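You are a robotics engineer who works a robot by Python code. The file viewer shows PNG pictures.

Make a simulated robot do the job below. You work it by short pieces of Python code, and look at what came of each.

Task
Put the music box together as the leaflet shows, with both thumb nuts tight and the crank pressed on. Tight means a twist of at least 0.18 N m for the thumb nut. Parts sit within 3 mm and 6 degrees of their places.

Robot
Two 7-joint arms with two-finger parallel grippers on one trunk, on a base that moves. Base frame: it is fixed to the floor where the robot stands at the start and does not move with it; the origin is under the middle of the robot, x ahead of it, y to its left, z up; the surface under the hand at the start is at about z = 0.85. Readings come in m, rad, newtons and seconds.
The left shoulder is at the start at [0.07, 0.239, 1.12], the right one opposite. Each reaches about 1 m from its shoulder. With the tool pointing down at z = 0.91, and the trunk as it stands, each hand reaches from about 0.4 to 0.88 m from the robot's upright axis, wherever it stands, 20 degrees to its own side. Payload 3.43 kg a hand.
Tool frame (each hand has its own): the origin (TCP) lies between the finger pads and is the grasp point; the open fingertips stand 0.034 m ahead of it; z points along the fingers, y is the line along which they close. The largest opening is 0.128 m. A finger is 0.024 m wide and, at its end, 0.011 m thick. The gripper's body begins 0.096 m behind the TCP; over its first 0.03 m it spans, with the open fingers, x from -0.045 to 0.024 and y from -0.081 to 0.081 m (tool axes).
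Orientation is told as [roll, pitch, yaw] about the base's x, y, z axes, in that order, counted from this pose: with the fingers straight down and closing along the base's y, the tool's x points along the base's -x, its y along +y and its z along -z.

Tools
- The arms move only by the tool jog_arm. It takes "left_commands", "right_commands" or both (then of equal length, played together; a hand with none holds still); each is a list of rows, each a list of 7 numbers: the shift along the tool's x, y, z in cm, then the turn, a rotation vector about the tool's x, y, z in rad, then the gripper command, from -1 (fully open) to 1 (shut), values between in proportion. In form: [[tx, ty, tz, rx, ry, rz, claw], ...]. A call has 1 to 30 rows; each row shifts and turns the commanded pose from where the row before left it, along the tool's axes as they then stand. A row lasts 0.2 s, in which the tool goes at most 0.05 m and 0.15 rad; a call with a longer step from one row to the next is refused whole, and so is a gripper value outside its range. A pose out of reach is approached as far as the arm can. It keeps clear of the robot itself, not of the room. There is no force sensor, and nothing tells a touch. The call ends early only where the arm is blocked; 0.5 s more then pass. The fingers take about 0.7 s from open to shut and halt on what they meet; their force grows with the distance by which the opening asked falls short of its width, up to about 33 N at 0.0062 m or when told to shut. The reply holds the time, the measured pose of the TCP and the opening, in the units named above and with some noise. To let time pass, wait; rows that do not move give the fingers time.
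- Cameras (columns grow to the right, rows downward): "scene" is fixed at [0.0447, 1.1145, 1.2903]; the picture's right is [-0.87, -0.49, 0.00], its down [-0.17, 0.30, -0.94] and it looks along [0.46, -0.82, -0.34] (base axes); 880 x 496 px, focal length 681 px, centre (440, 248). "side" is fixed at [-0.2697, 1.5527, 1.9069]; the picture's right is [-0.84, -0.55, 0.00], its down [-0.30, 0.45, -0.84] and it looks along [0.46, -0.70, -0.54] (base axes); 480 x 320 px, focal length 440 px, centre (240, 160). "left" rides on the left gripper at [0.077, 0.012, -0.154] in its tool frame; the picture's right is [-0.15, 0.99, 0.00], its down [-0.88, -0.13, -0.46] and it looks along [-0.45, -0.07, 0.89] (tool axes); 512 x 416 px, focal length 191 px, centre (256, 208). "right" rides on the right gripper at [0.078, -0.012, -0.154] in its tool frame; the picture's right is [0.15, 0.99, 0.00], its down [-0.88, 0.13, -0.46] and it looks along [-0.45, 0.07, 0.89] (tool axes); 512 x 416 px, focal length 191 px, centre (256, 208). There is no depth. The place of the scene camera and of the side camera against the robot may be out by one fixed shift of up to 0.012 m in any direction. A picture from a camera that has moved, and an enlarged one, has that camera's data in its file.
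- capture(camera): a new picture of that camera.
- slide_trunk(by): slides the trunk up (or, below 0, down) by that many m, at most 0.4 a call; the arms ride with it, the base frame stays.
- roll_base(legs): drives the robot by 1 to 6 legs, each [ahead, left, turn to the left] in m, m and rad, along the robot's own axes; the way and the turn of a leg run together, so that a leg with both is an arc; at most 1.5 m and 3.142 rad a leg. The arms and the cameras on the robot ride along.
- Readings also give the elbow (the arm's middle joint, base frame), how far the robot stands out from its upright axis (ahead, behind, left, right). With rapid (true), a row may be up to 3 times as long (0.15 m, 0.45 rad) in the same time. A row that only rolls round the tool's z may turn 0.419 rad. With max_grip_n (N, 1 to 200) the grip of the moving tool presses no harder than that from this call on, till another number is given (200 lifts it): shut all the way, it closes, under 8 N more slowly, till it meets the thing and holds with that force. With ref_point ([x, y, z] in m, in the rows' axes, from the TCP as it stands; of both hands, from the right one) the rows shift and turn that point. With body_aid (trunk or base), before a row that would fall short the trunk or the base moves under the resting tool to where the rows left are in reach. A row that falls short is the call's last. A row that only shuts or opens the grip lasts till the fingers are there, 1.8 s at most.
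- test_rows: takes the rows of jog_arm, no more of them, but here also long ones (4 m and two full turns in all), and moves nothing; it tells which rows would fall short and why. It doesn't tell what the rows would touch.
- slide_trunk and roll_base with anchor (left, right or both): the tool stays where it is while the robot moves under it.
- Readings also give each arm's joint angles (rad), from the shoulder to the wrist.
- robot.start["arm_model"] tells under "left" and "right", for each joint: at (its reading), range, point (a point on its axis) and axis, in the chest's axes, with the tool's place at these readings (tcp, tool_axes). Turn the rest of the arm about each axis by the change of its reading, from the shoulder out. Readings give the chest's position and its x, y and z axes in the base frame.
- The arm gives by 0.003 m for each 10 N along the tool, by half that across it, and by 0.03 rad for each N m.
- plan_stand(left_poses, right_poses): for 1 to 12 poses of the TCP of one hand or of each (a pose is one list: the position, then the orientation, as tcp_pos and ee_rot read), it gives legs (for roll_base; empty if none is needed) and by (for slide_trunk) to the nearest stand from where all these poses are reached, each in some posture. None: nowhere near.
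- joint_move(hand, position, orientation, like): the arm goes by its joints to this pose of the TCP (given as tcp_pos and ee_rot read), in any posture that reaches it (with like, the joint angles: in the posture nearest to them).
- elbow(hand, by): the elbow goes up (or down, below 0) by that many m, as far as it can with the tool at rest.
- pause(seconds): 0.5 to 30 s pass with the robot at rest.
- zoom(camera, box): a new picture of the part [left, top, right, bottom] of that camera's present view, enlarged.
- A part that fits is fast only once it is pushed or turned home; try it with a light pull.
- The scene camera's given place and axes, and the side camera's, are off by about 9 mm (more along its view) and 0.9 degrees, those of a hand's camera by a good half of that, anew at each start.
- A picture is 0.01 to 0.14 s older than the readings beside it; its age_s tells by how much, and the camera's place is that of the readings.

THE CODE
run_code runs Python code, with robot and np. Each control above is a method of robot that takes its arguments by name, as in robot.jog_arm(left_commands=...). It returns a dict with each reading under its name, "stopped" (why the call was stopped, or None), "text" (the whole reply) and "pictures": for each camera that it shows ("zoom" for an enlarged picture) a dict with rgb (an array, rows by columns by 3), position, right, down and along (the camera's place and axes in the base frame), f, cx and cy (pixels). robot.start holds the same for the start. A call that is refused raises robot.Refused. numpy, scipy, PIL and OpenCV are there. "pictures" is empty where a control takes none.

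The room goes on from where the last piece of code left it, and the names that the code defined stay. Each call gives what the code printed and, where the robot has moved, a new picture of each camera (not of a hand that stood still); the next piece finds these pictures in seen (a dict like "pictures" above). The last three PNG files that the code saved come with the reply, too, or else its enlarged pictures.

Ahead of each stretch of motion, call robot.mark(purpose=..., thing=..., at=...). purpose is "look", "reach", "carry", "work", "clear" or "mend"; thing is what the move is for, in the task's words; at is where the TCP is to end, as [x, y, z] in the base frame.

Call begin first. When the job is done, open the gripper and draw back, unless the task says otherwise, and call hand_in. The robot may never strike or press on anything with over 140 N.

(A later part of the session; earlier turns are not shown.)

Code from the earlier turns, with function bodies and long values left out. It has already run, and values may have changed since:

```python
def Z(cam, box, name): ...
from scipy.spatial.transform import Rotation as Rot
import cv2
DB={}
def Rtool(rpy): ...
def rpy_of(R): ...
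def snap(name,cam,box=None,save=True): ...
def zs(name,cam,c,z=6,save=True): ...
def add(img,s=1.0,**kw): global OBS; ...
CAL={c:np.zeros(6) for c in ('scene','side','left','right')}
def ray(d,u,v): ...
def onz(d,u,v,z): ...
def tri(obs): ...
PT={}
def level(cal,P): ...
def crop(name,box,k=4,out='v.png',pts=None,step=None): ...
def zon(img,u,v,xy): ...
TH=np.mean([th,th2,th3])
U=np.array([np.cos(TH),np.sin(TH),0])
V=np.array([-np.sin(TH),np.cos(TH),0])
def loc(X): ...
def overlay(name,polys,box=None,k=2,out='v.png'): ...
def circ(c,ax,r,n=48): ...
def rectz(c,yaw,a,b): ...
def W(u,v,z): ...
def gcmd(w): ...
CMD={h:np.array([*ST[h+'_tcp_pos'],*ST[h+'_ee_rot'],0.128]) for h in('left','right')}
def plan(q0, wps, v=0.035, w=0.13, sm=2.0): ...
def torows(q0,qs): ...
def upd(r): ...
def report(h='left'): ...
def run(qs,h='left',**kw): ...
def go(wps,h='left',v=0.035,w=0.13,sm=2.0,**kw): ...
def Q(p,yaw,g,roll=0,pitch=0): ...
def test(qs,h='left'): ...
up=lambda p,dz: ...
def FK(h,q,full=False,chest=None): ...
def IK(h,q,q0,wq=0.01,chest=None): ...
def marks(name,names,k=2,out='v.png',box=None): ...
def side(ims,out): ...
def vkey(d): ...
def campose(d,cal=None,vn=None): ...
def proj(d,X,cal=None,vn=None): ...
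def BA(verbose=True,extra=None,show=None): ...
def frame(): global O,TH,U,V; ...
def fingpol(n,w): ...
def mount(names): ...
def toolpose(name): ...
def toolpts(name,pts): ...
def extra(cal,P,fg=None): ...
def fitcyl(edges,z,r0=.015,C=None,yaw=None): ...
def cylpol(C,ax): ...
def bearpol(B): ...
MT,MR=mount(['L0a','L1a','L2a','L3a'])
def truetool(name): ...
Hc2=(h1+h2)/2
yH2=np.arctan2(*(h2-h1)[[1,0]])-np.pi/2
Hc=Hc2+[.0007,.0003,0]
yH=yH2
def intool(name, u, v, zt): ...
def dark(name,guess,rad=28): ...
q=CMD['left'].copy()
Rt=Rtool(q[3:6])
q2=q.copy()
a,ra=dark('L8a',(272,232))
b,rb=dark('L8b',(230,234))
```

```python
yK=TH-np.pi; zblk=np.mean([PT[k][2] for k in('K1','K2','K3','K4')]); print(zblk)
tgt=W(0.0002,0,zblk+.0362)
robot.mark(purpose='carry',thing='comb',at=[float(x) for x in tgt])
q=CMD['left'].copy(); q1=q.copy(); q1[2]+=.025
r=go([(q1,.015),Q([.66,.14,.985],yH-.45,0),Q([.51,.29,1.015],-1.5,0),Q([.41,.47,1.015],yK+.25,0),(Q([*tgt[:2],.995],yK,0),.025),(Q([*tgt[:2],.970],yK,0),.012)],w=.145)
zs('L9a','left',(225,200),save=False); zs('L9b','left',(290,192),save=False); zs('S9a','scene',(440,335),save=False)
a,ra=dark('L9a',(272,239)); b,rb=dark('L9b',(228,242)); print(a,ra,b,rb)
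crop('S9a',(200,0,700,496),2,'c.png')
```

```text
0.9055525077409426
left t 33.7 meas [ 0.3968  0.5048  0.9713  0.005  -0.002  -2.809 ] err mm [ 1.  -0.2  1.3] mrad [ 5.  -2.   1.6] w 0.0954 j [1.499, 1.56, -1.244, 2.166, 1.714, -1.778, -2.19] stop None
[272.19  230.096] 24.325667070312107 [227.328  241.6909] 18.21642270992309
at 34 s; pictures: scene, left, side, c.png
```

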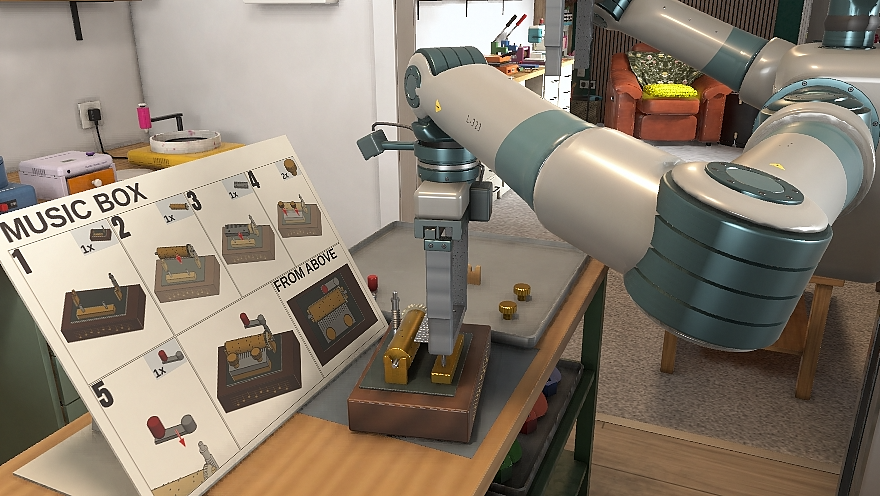

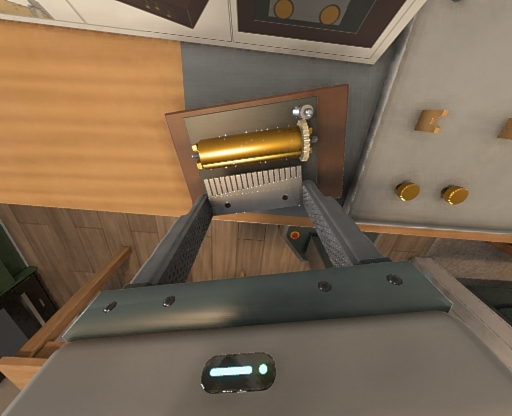

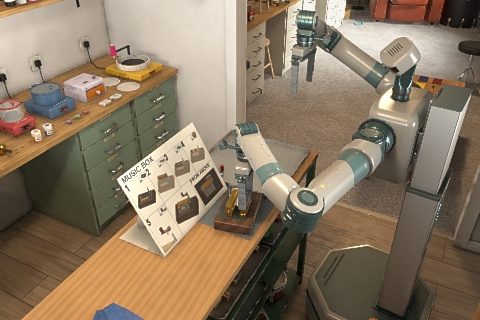

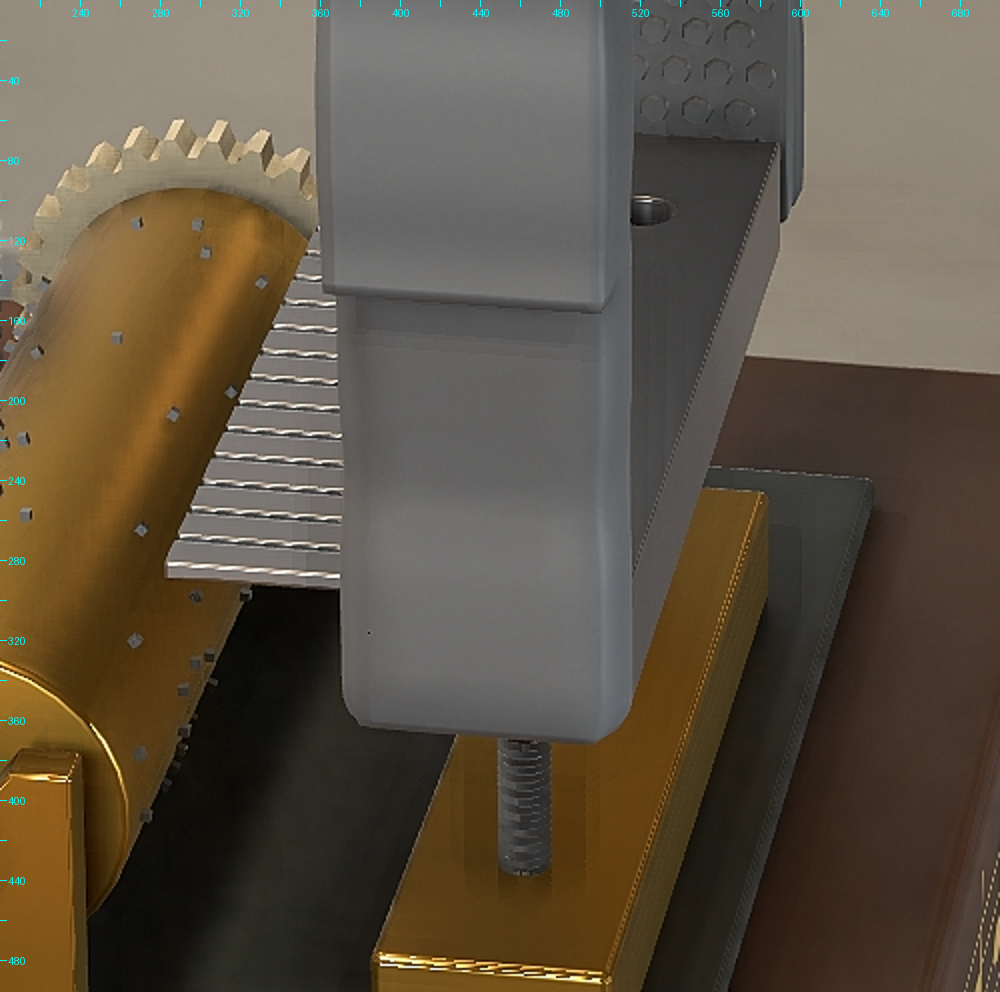

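```python
zs('L9c','left',(295,125),save=False); zs('L9d','left',(205,140),save=False); zs('L9e','left',(430,192),save=False)
pol=bearpol(PT['B2'])+bearpol(PT['B1'])+[[PT[n]] for n in('sA','sB','K2','K3','sh','P3','P4','P1','P2')]
overlay('L9c',pol,None,2,'a.png'); overlay('L9d',pol,None,2,'b.png')
side([crop('L9a',(100,40,400,340),2,'c.png',pts=[a]),crop('L9b',(140,30,440,330),2,'c.png',pts=[b]),overlay('L9e',[circ(PT[n],[0,0,1],.012) for n in('N1','N2')],(0,100,512,320),2,'c.png')],'c.png')
for n in('sh','P4'): print(n,proj('L9c',PT[n]))
print(proj('L9d',PT['P3']),proj('L9e',PT['N1']),proj('L9e',PT['N2']))
```

```text
sh [360.3247 145.5527]
P4 [396.0672  48.3898]
[138.4488  84.5668] [432.1427 244.0199] [144.5715 221.1034]
at 34 s; pictures: a.png, b.png
```

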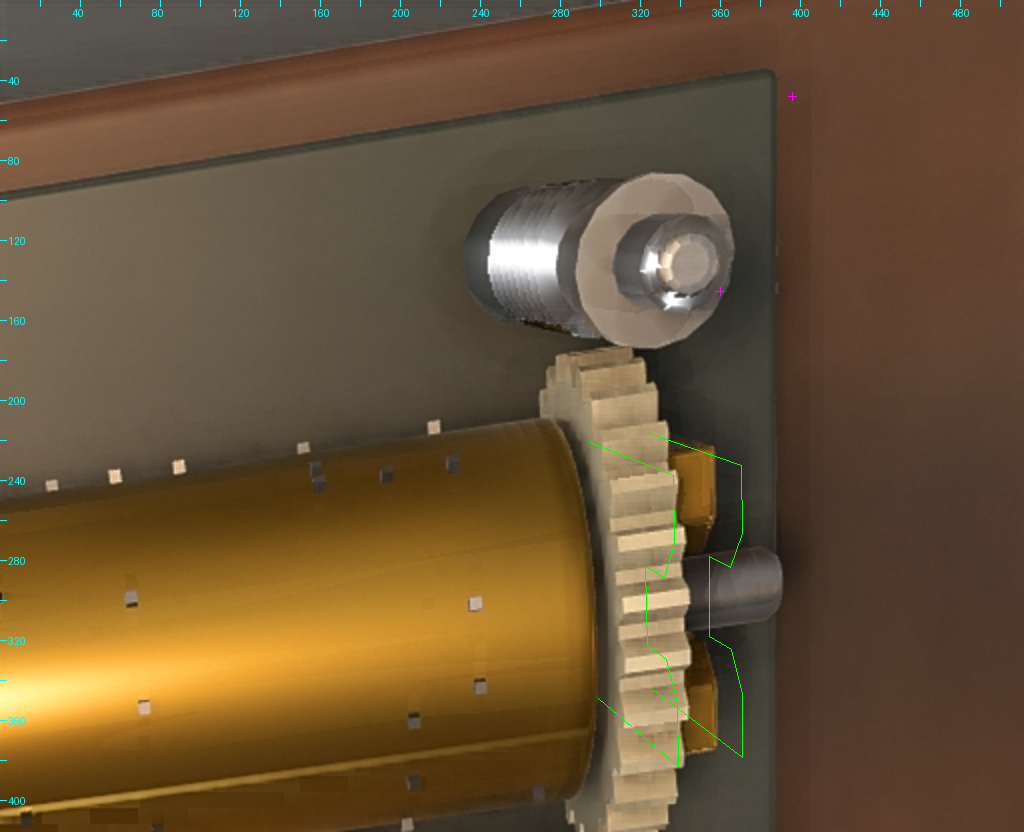

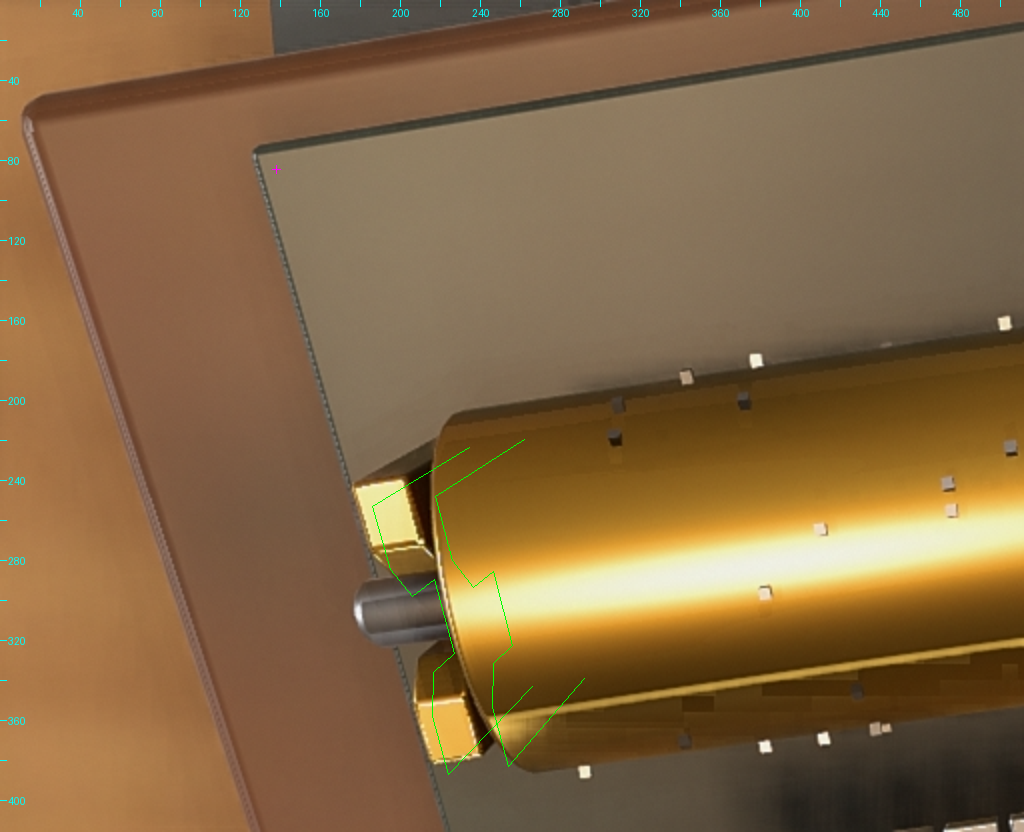

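```python
print(toolpose('L9c')[0],rpy_of(toolpose('L9c')[1]),CMD['left'])
add('L9c',sh=(343.5,131.5),P4=(387,37.5)); add('L9d',P3=(126.5,76.5))
# bearing top outer corners as extra features
add('L9d',Q1=(177,242),Q2=(216,381.5)); add('L3a',Q1=(393.5,110.5),Q2=(255,131.5)); add('S0b',1.5,Q1=(195.5,49),Q2=(324.5,59)); add('L1a',Q1=(481,161),Q2=(392,110.5))
add('L9c',Q3=(357,223.5),Q4=(358.5,374)); add('L1b',Q3=(298.5,325),Q4=(217.5,287.5)); add('S0a',1.5,Q3=(343,160),Q4=(457,166.5))
crop('L9e',(0,100,512,320),2,'a.png')
BA(extra=extra,show=['sA','sB','B1','B2','sh','Q1','Q2','Q3','Q4']); frame()
p,Rt=truetool('L9c'); print(p,rpy_of(Rt),CMD['left'])
for s in(-1,1): print('hole bottom',loc(p+Rt@[-.0002,s*.03+.0002,.0362]), 'top',loc(p+Rt@[-.0002,s*.03+.0002,.0249]))
print(loc(tri([('L9b',227.3,242),('S9a',523.5,105)])))
side([crop('L9a',(100,40,400,340),2,'c.png',pts=[(272.46,239.4)]),crop('L9b',(140,30,440,330),2,'c.png',pts=[(227.4,242.7)])],'b.png')
```

```text
[0.3959 0.5072 0.9681] [ 0.0012 -0.0022 -2.8094] [ 0.3958  0.505   0.97    0.      0.     -2.8106  0.    ]
scene [-0.0157  0.0044  0.0141  0.0061  0.0013  0.0083] sd [0.0015 0.0016 0.002  0.0016 0.0017 0.0022]
side [-0.0006 -0.0026  0.0049 -0.0058  0.0009  0.0051] sd [0.0038 0.0039 0.0049 0.0022 0.0022 0.0031]
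left [-0.0001 -0.0049 -0.0032 -0.0006 -0.004  -0.0049] sd [0.0004 0.0004 0.0006 0.0017 0.0017 0.0018]
right [-0.0001  0.0052 -0.0017  0.0048  0.0054  0.0026] sd [0.0015 0.0023 0.0017 0.0038 0.0029 0.0022]
B1 [0.4614 0.4645 0.9144] sd [0.0004 0.0005 0.0008]
B2 [0.4244 0.5721 0.9143] sd [0.0005 0.0005 0.0008]
Q1 [0.4345 0.5781 0.9251] sd [0.0005 0.0005 0.0008]
Q2 [0.4122 0.5705 0.9255] sd [0.0004 0.0005 0.0008]
Q3 [0.4728 0.4661 0.9255] sd [0.0004 0.0004 0.0008]
Q4 [0.4504 0.4584 0.9257] sd [0.0004 0.0004 0.0008]
sA [0.4056 0.477  0.9275] sd [0.0004 0.0004 0.0007]
sB [0.3862 0.5339 0.9275] sd [0.0004 0.0005 0.0007]
sh [0.484  0.479  0.9532] sd [0.0004 0.0004 0.0007]
 view left [0.3789 0.4585 1.2334] [ 0.58 -0.64 -0.11  0.06  1.84 -0.58]
 view left [0.3952 0.5755 1.298 ] [ 0.76  0.08 -0.23  0.19 -0.15  0.37]
 view left [0.4287 0.5959 1.1282] [ 0.22  0.73  0.1  -0.53  0.1   0.09]
 view left [0.4731 0.5209 1.1214] [ 1.2   1.13 -0.17 -0.56  0.35  0.47]
 view left [0.5167 0.3331 1.0503] [-0.21 -0.03  0.49 -0.06 -0.12 -0.23]
 view right [0.3642 0.0013 1.3618] [-0.01  0.16 -0.07  0.21  0.23  0.12]
rms 0.6598759661624284
  out ('D0a', 'sh', 188, 35, 1.0) [-0.0886 -2.287 ]
  out ('D0a', 'P2', 288, 256, 1.0) [-0.6872  2.6744]
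  out ('L3a', 'B2', 327.5, 126, 1.5) [1.9747 0.6394]
  out ('S0c', 'AX2', 283, 361, 1.5) [ 0.4202 -2.2559]
TH [18.8859 18.8613 18.9953 18.8281 18.9881] O [0.3959 0.5054 0.9275] B1 [ 0.0487 -0.0599  0.9144] B2 [0.0486 0.0538 0.9143] sh [ 0.0747 -0.0535  0.9532]
[0.3951 0.5058 0.9688] [ 0.0017 -0.0028 -2.8096] [ 0.3958  0.505   0.97    0.      0.     -2.8106  0.    ]
hole bottom [-0.001   0.0303  0.9325] top [-0.001   0.0304  0.9438]
hole bottom [-0.0009 -0.0297  0.9326] top [-0.0008 -0.0296  0.9439]
[-0.0012 -0.0299  0.9437]
at 34 s; pictures: a.png, c.png, b.png
```

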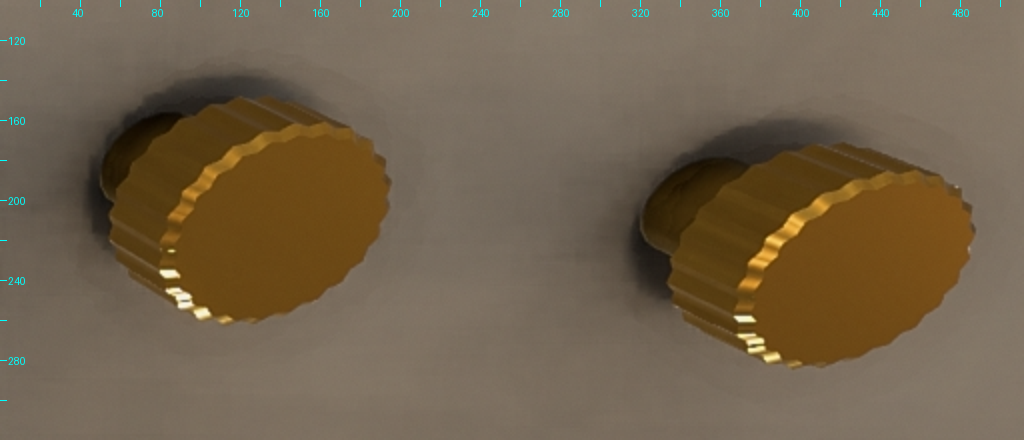

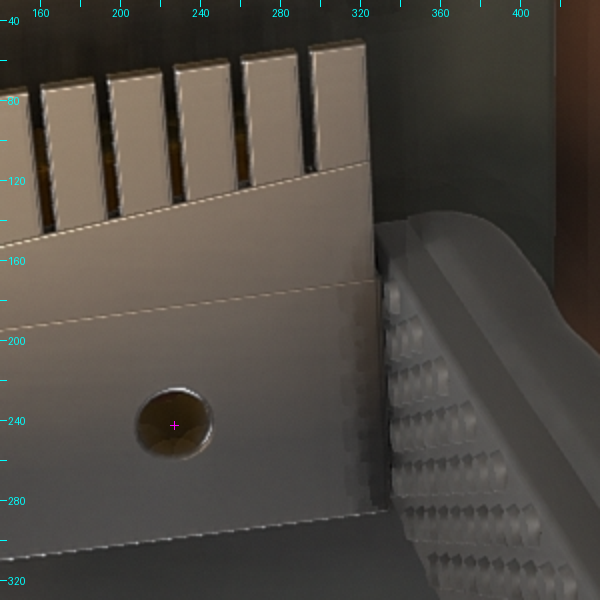

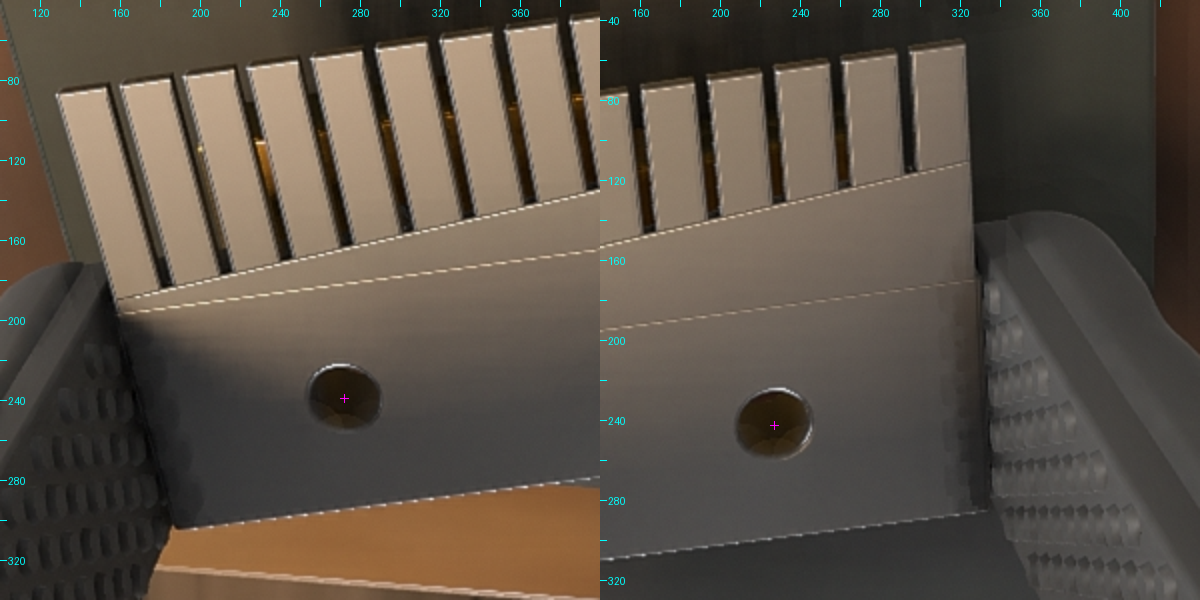

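```python
q=CMD['left'].copy(); q1=q.copy(); q1[:3]+=U*.0010-V*.0002; q1[2]-=.002; q2=q1.copy(); q2[2]=q[2]-.0105
r=go([(q1,.002),(q2,.003)],sm=1)
zs('L10a','left',(225,200),save=False); zs('L10b','left',(290,192),save=False); zs('S10a','scene',(440,335),save=False)
side([crop('L10a',(100,40,400,340),2,'c.png',pts=[(272.46,239.4)]),crop('L10b',(140,30,440,330),2,'c.png',pts=[(227.4,242.7)])],'b.png'); crop('S10a',(200,0,700,496),2,'c.png')
print(loc(zon('S9a',523.5,105,PT['sA'])))
```

```text
left t 35.2 meas [ 0.3967  0.5064  0.9598  0.006  -0.002  -2.809 ] err mm [-0.1  1.3  0.3] mrad [ 6.  -2.   1.6] w 0.0954 j [1.478, 1.566, -1.257, 2.169, 1.696, -1.751, -2.196] stop None
[-0.0014 -0.0303  0.9437]
at 35 s; pictures: scene, left, side, b.png, c.png
```

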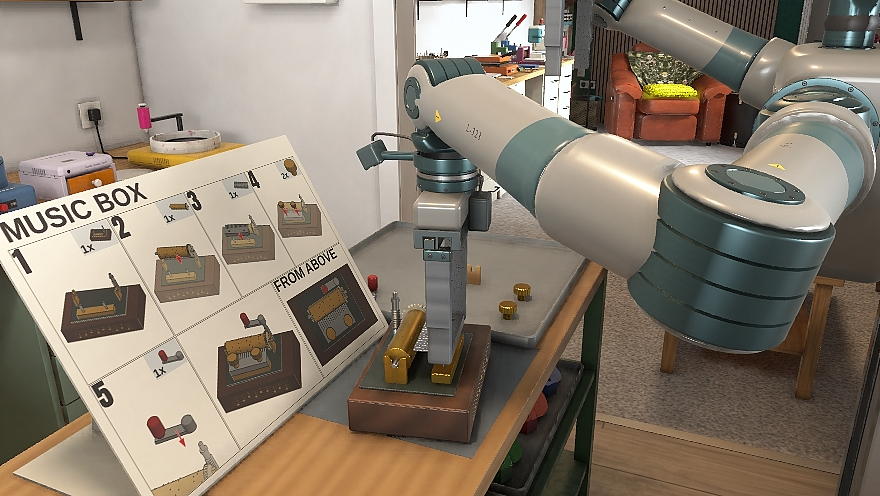

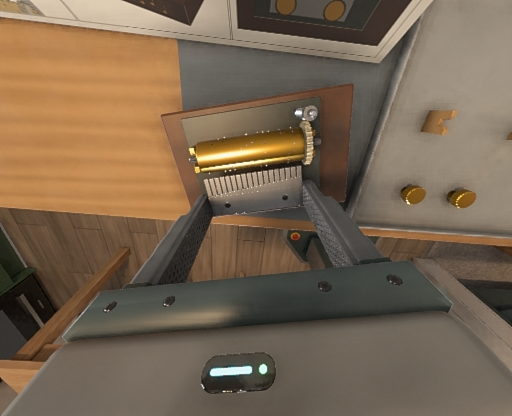

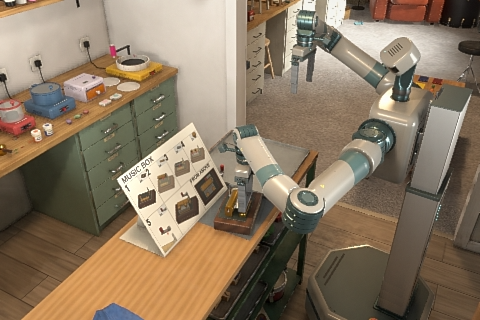

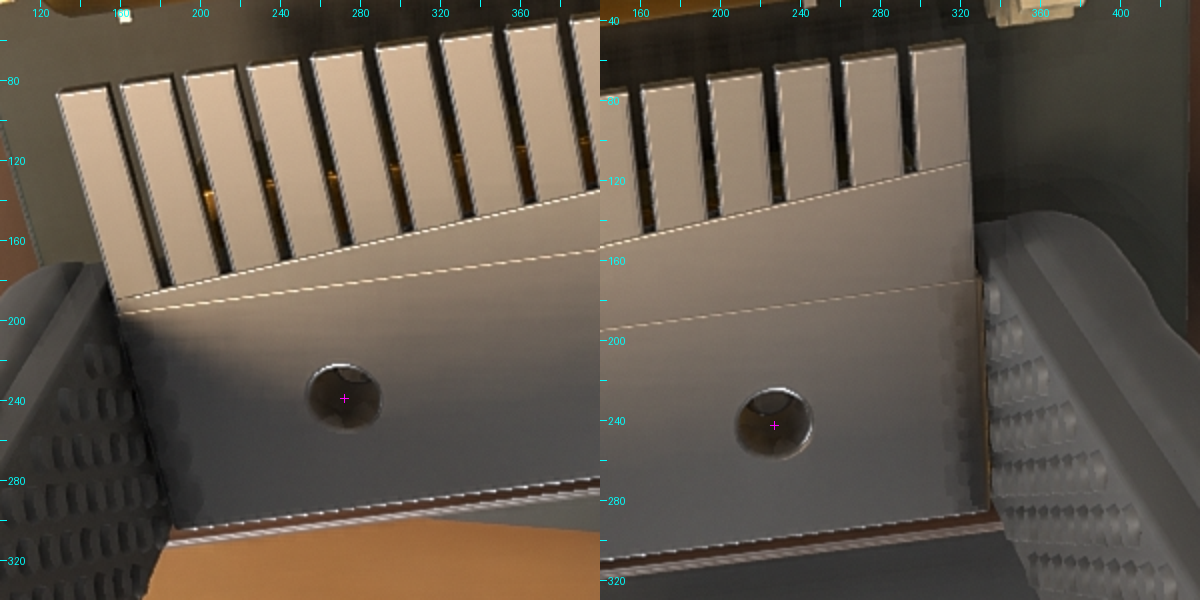

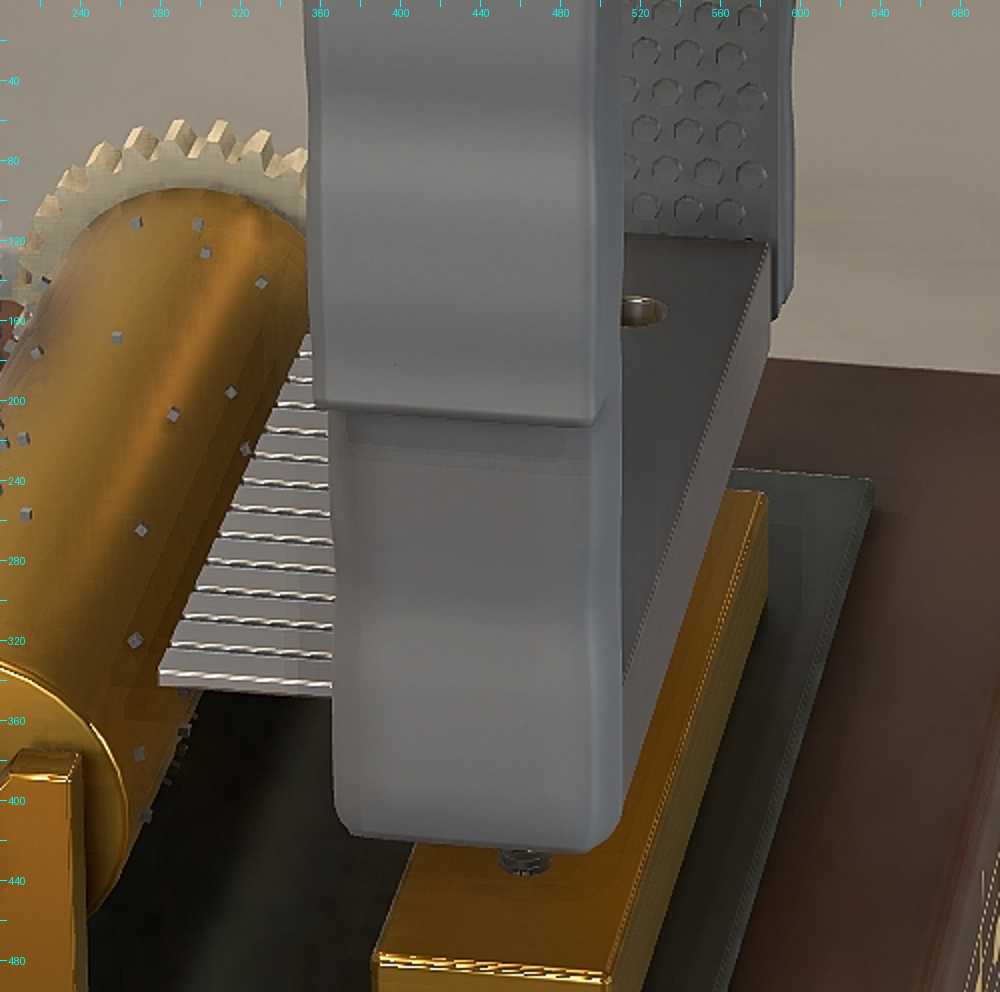

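```python
q=CMD['left'].copy(); q[2]-=.0171
r=go([(q,.005)],sm=1)
zs('L11a','left',(225,200),save=False); zs('L11b','left',(290,192),save=False); zs('S11a','scene',(440,345),save=False); zs('L11c','left',(310,135),save=False)
side([crop('L11a',(100,40,400,340),2,'c.png',pts=[(272.46,239.4)]),crop('L11b',(140,30,440,330),2,'c.png',pts=[(227.4,242.7)])],'b.png'); crop('S11a',(200,0,700,496),2,'c.png')
```

```text
left t 36.6 meas [ 0.3964  0.5063  0.9437 -0.003   0.     -2.81  ] err mm [-0.4  1.2  1.3] mrad [-3.   0.   0.6] w 0.0954 j [1.449, 1.571, -1.276, 2.176, 1.665, -1.712, -2.197] stop None
at 37 s; pictures: scene, left, side, b.png, c.png
```

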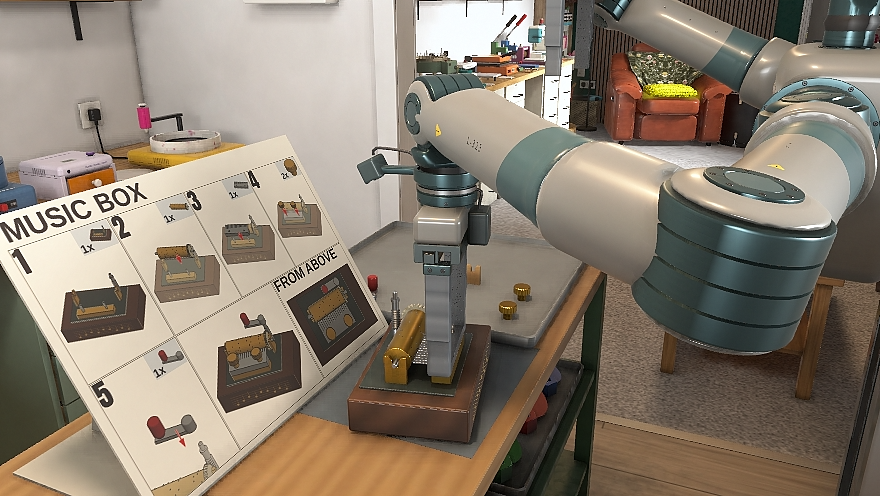

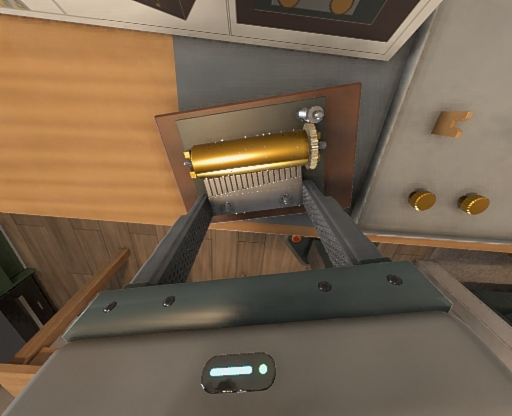

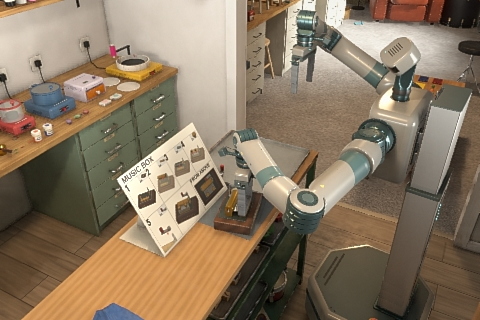

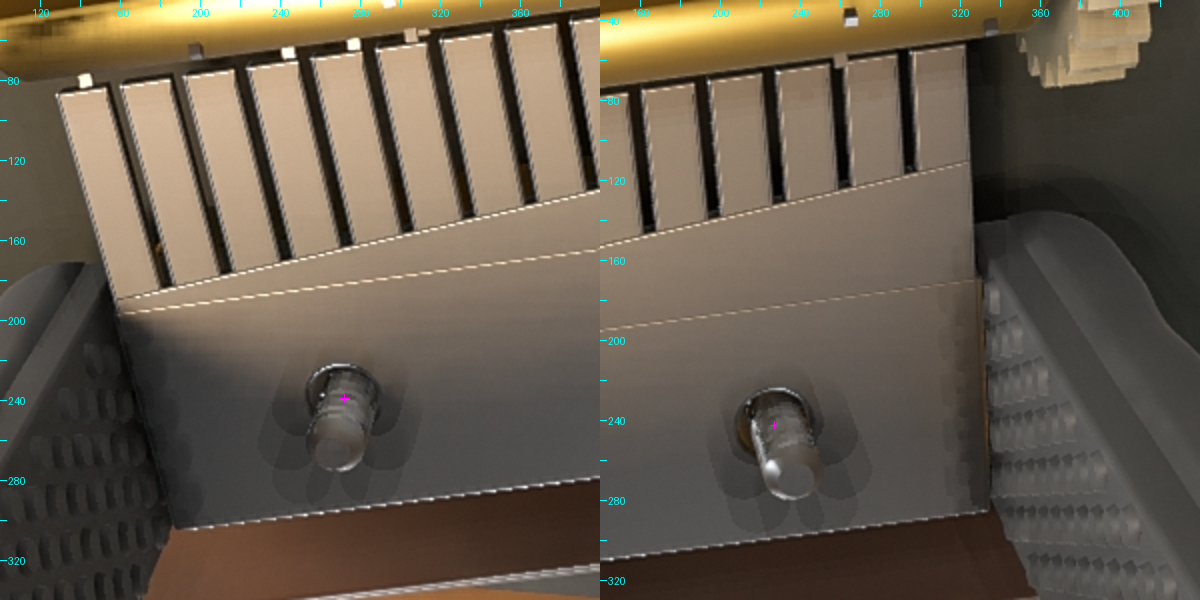

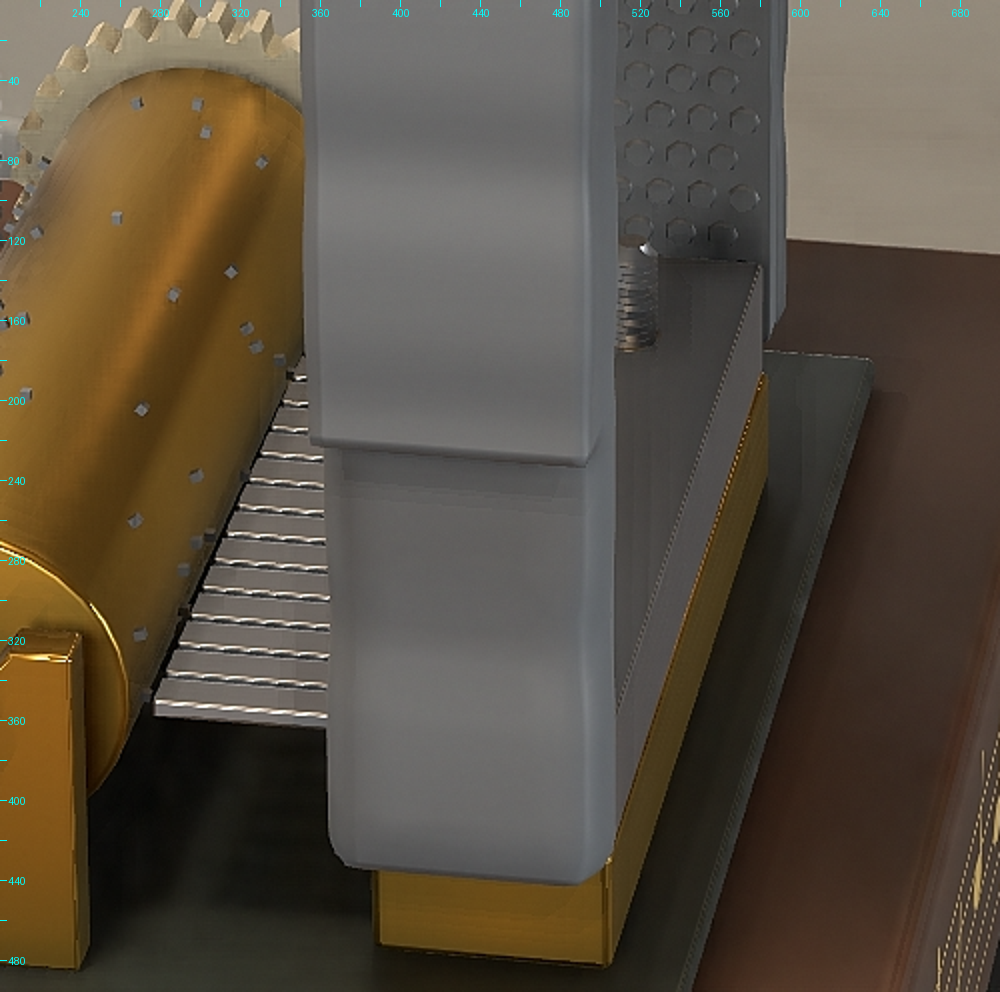

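```python
q=CMD['left'].copy(); q1=q.copy(); q1[2]-=.0012
r=run([q1])
robot.mark(purpose='clear',thing='comb',at=[float(q[0]),float(q[1]),1.0])
q2=q1.copy(); q2[6]=.106; q3=q2.copy(); q3[2]=.99
r=run(np.vstack([[q2],plan(q2,[(q3,.025)],sm=1)]))
N=PT['N2']; yN=-0.3
robot.mark(purpose='reach',thing='thumb nut',at=[float(N[0]),float(N[1]),.899])
r=go([Q([.40,.47,1.005],-2.45,.09),Q([N[0],N[1]+.03,.975],-.75,.05),(Q([*N[:2],.93],yN,.046),.02)],w=.145)
zs('L12a','left',(250,185),save=False); zs('S12a','scene',(510,295),save=False)
overlay('L12a',[circ(N,[0,0,1],.012)],None,2,'a.png'); overlay('S12a',[circ(N,[0,0,1],.012),circ(PT['N1'],[0,0,1],.012)],(250,60,700,440),2,'b.png')
```

```text
left t 37.1 meas [ 0.3963  0.5059  0.9437 -0.003   0.002  -2.81  ] err mm [-0.5  0.8  2.5] mrad [-3.   2.   0.6] w 0.0954 j [1.449, 1.571, -1.276, 2.178, 1.663, -1.71, -2.197] stop None
left t 38.7 meas [ 0.3952  0.5046  0.9889 -0.001   0.002  -2.81  ] err mm [-1.6 -0.5 -1.1] mrad [-1.   2.   0.6] w 0.106 j [1.504, 1.548, -1.19, 2.154, 1.742, -1.831, -2.182] stop None
left t 43.3 meas [ 0.4169  0.2898  0.9284  0.      0.001  -0.299 ] err mm [ 0.5 -1.1 -1.6] mrad [0. 1. 1.] w 0.046 j [1.55, 1.091, -1.421, 2.403, 1.66, -1.667, 1.018] stop None
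at 43 s; pictures: scene, left, side, a.png, b.png
```

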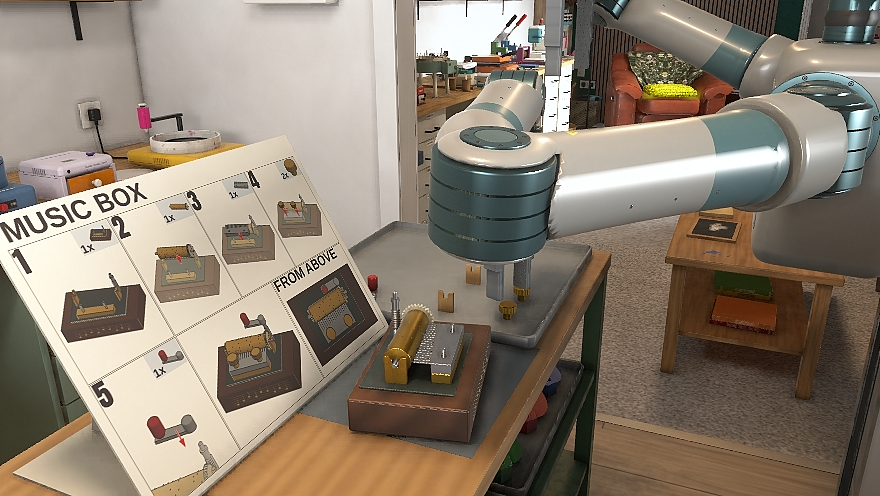

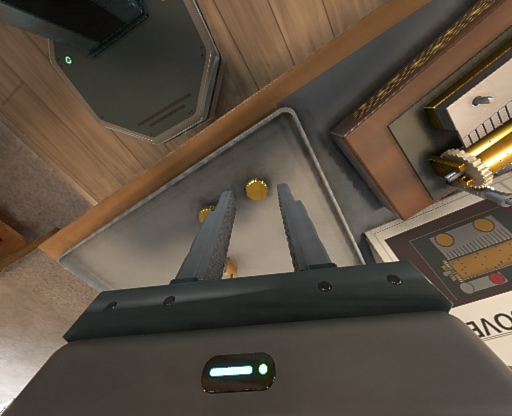

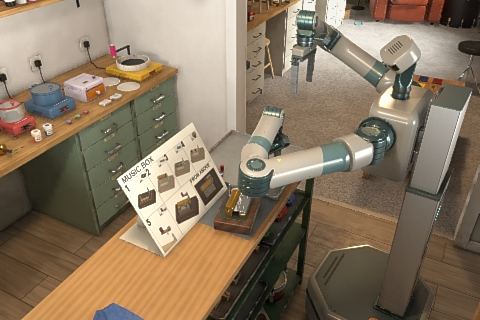

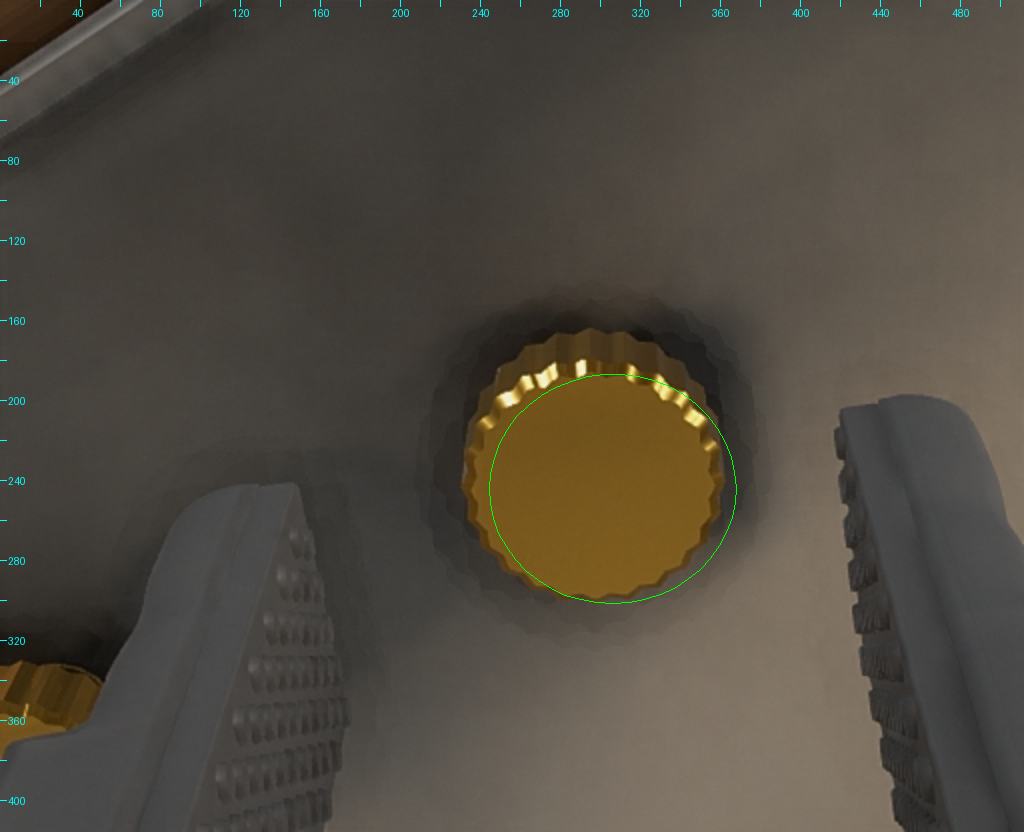

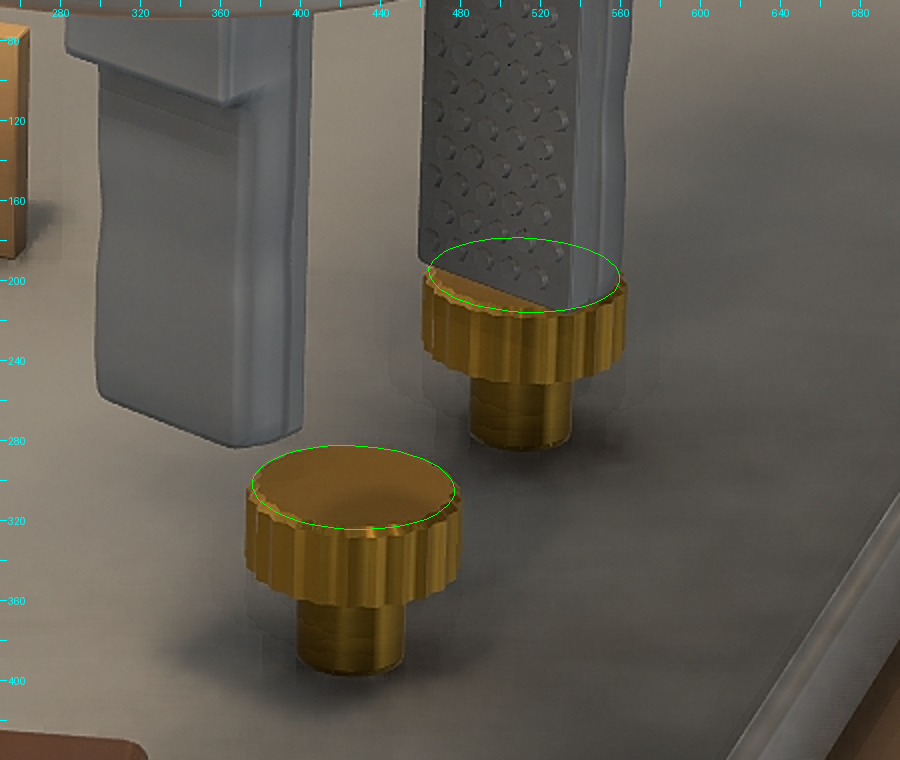

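```python
print(intool('L12a',296.5,241.5,.93-PT['N2'][2]), toolpose('L12a')[0],CMD['left'])
print('boss bottom',zon('S12a',425,388,PT['N2']),'head bottom',zon('S12a',426,342,PT['N2']),PT['N2'])
zs('S12b','scene',(440,350))
```

```text
[-0.0001  0.001   0.0545] [0.4149 0.2887 0.9289] [ 0.4164  0.2909  0.93    0.      0.     -0.3     0.046 ]
boss bottom [0.4162 0.2908 0.8533] head bottom [0.4163 0.2908 0.8655] [0.4164 0.2909 0.8755]
at 43 s; pictures: S12b.png
```

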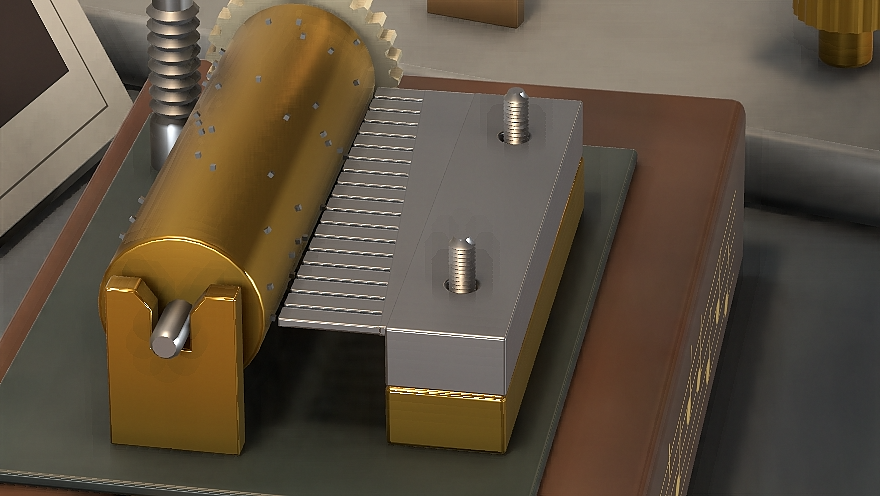

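```python
q=CMD['left'].copy(); q[:3]+=Rtool(q[3:6])@[-.0001,.001,0]; q[2]=.8985; q[6]=.038
q2=q.copy(); q2[6]=0
r=run(np.vstack([plan(CMD['left'],[(q,.015)],sm=1),[q2]]),max_grip_n=25)
zs('L13a','left',(257,205),save=False); zs('S13a','scene',(510,295),save=False)
crop('L13a',(100,60,420,380),3,'a.png'); crop('S13a',(250,160,600,440),3,'b.png')
```

```text
left t 46.1 meas [ 0.4161  0.2914  0.8974 -0.002  -0.003  -0.299 ] err mm [-0.7 -0.4 -1.1] mrad [-2. -3.  1.] w 0.0241 j [1.475, 1.098, -1.429, 2.41, 1.578, -1.639, 1.009] stop None
at 46 s; pictures: scene, left, side, a.png, b.png
```

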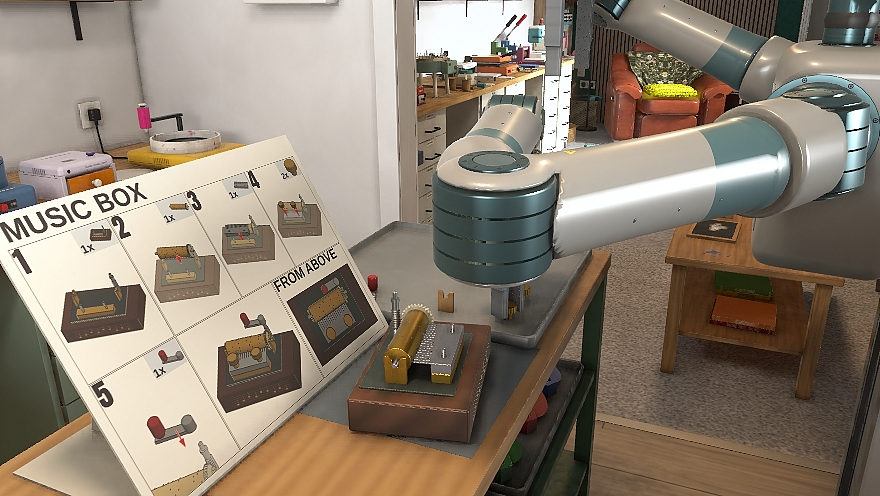

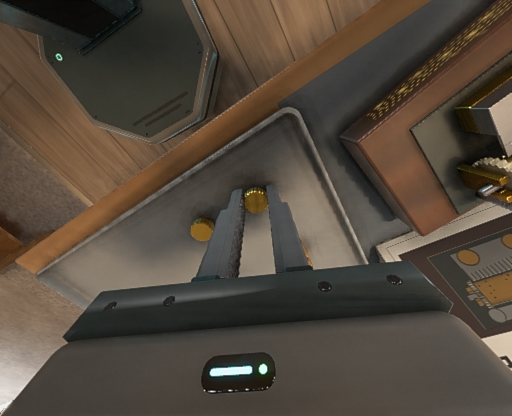

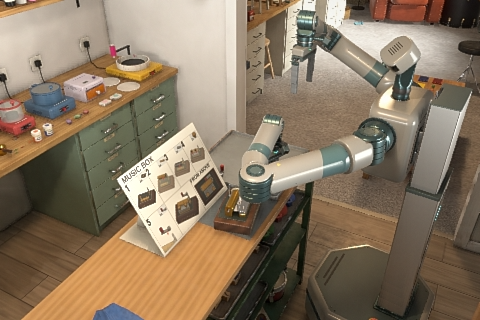

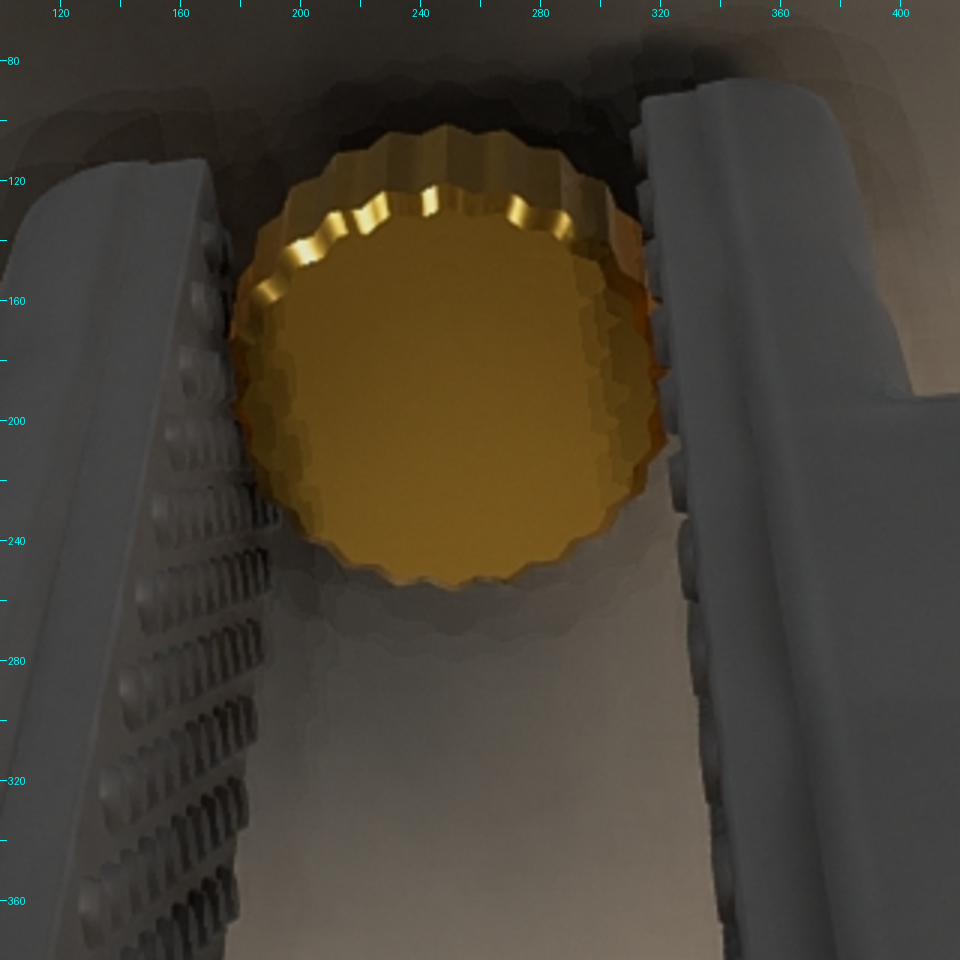

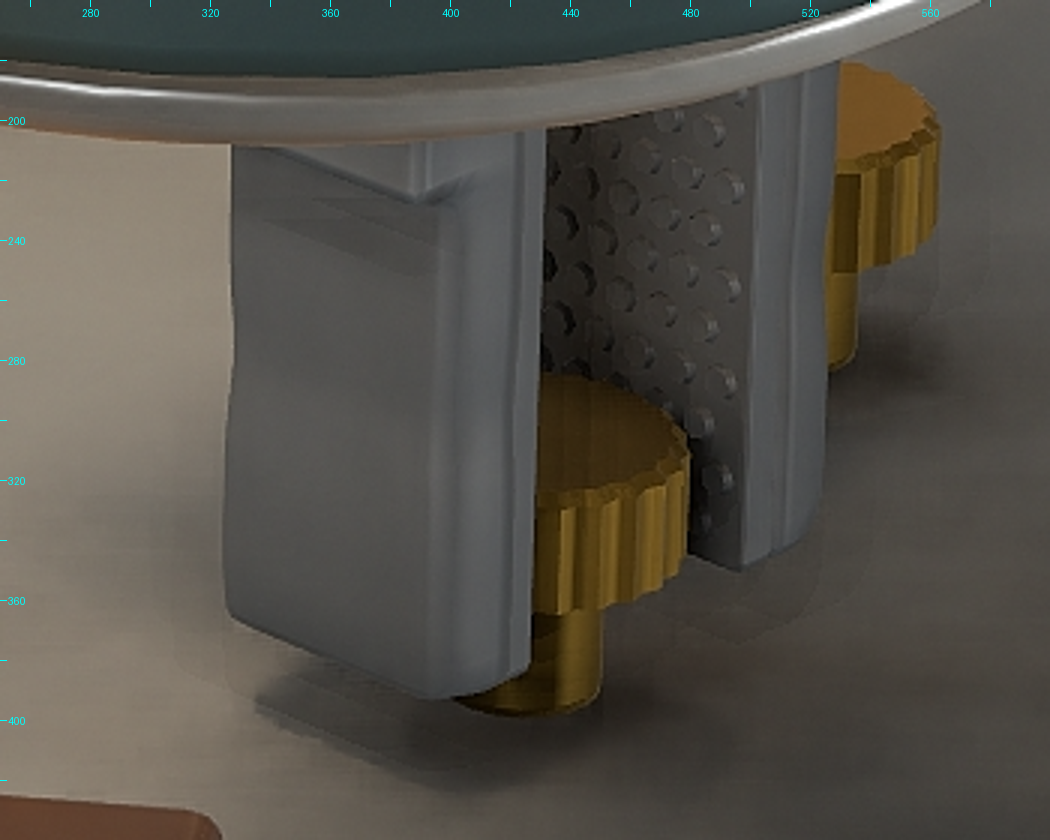

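```python
nt=intool('L13a',249.5,191.5,.023); print(nt)
S=PT['sA']; y0=2.12
robot.mark(purpose='carry',thing='thumb nut',at=[float(S[0]),float(S[1]),.972])
q=CMD['left'].copy(); q1=q.copy(); q1[2]+=.015; q1[5]+=.1
r=go([(q1,.015),Q([.414,.33,.975],.55,0),Q([S[0],S[1]-.02,.995],1.8,0),(Q([*S[:2],.985],y0,0),.015),(Q([*S[:2],.9765],y0,0),.008)],w=.145)
zs('L14a','left',(257,205),save=False); zs('S14a','scene',(450,325),save=False)
crop('L14a',(0,0,512,416),2,'a.png'); crop('S14a',(280,60,640,400),3,'b.png')
```

```text
[-0.0002  0.0001  0.023 ]
left t 50.6 meas [ 0.4068  0.4756  0.9751  0.001  -0.004   2.119 ] err mm [ 1.2 -1.4 -1.4] mrad [ 1. -4. -1.] w 0.0241 j [1.578, 1.494, -1.311, 2.194, 1.724, -1.789, 2.833] stop None
at 51 s; pictures: scene, left, side, a.png, b.png
```

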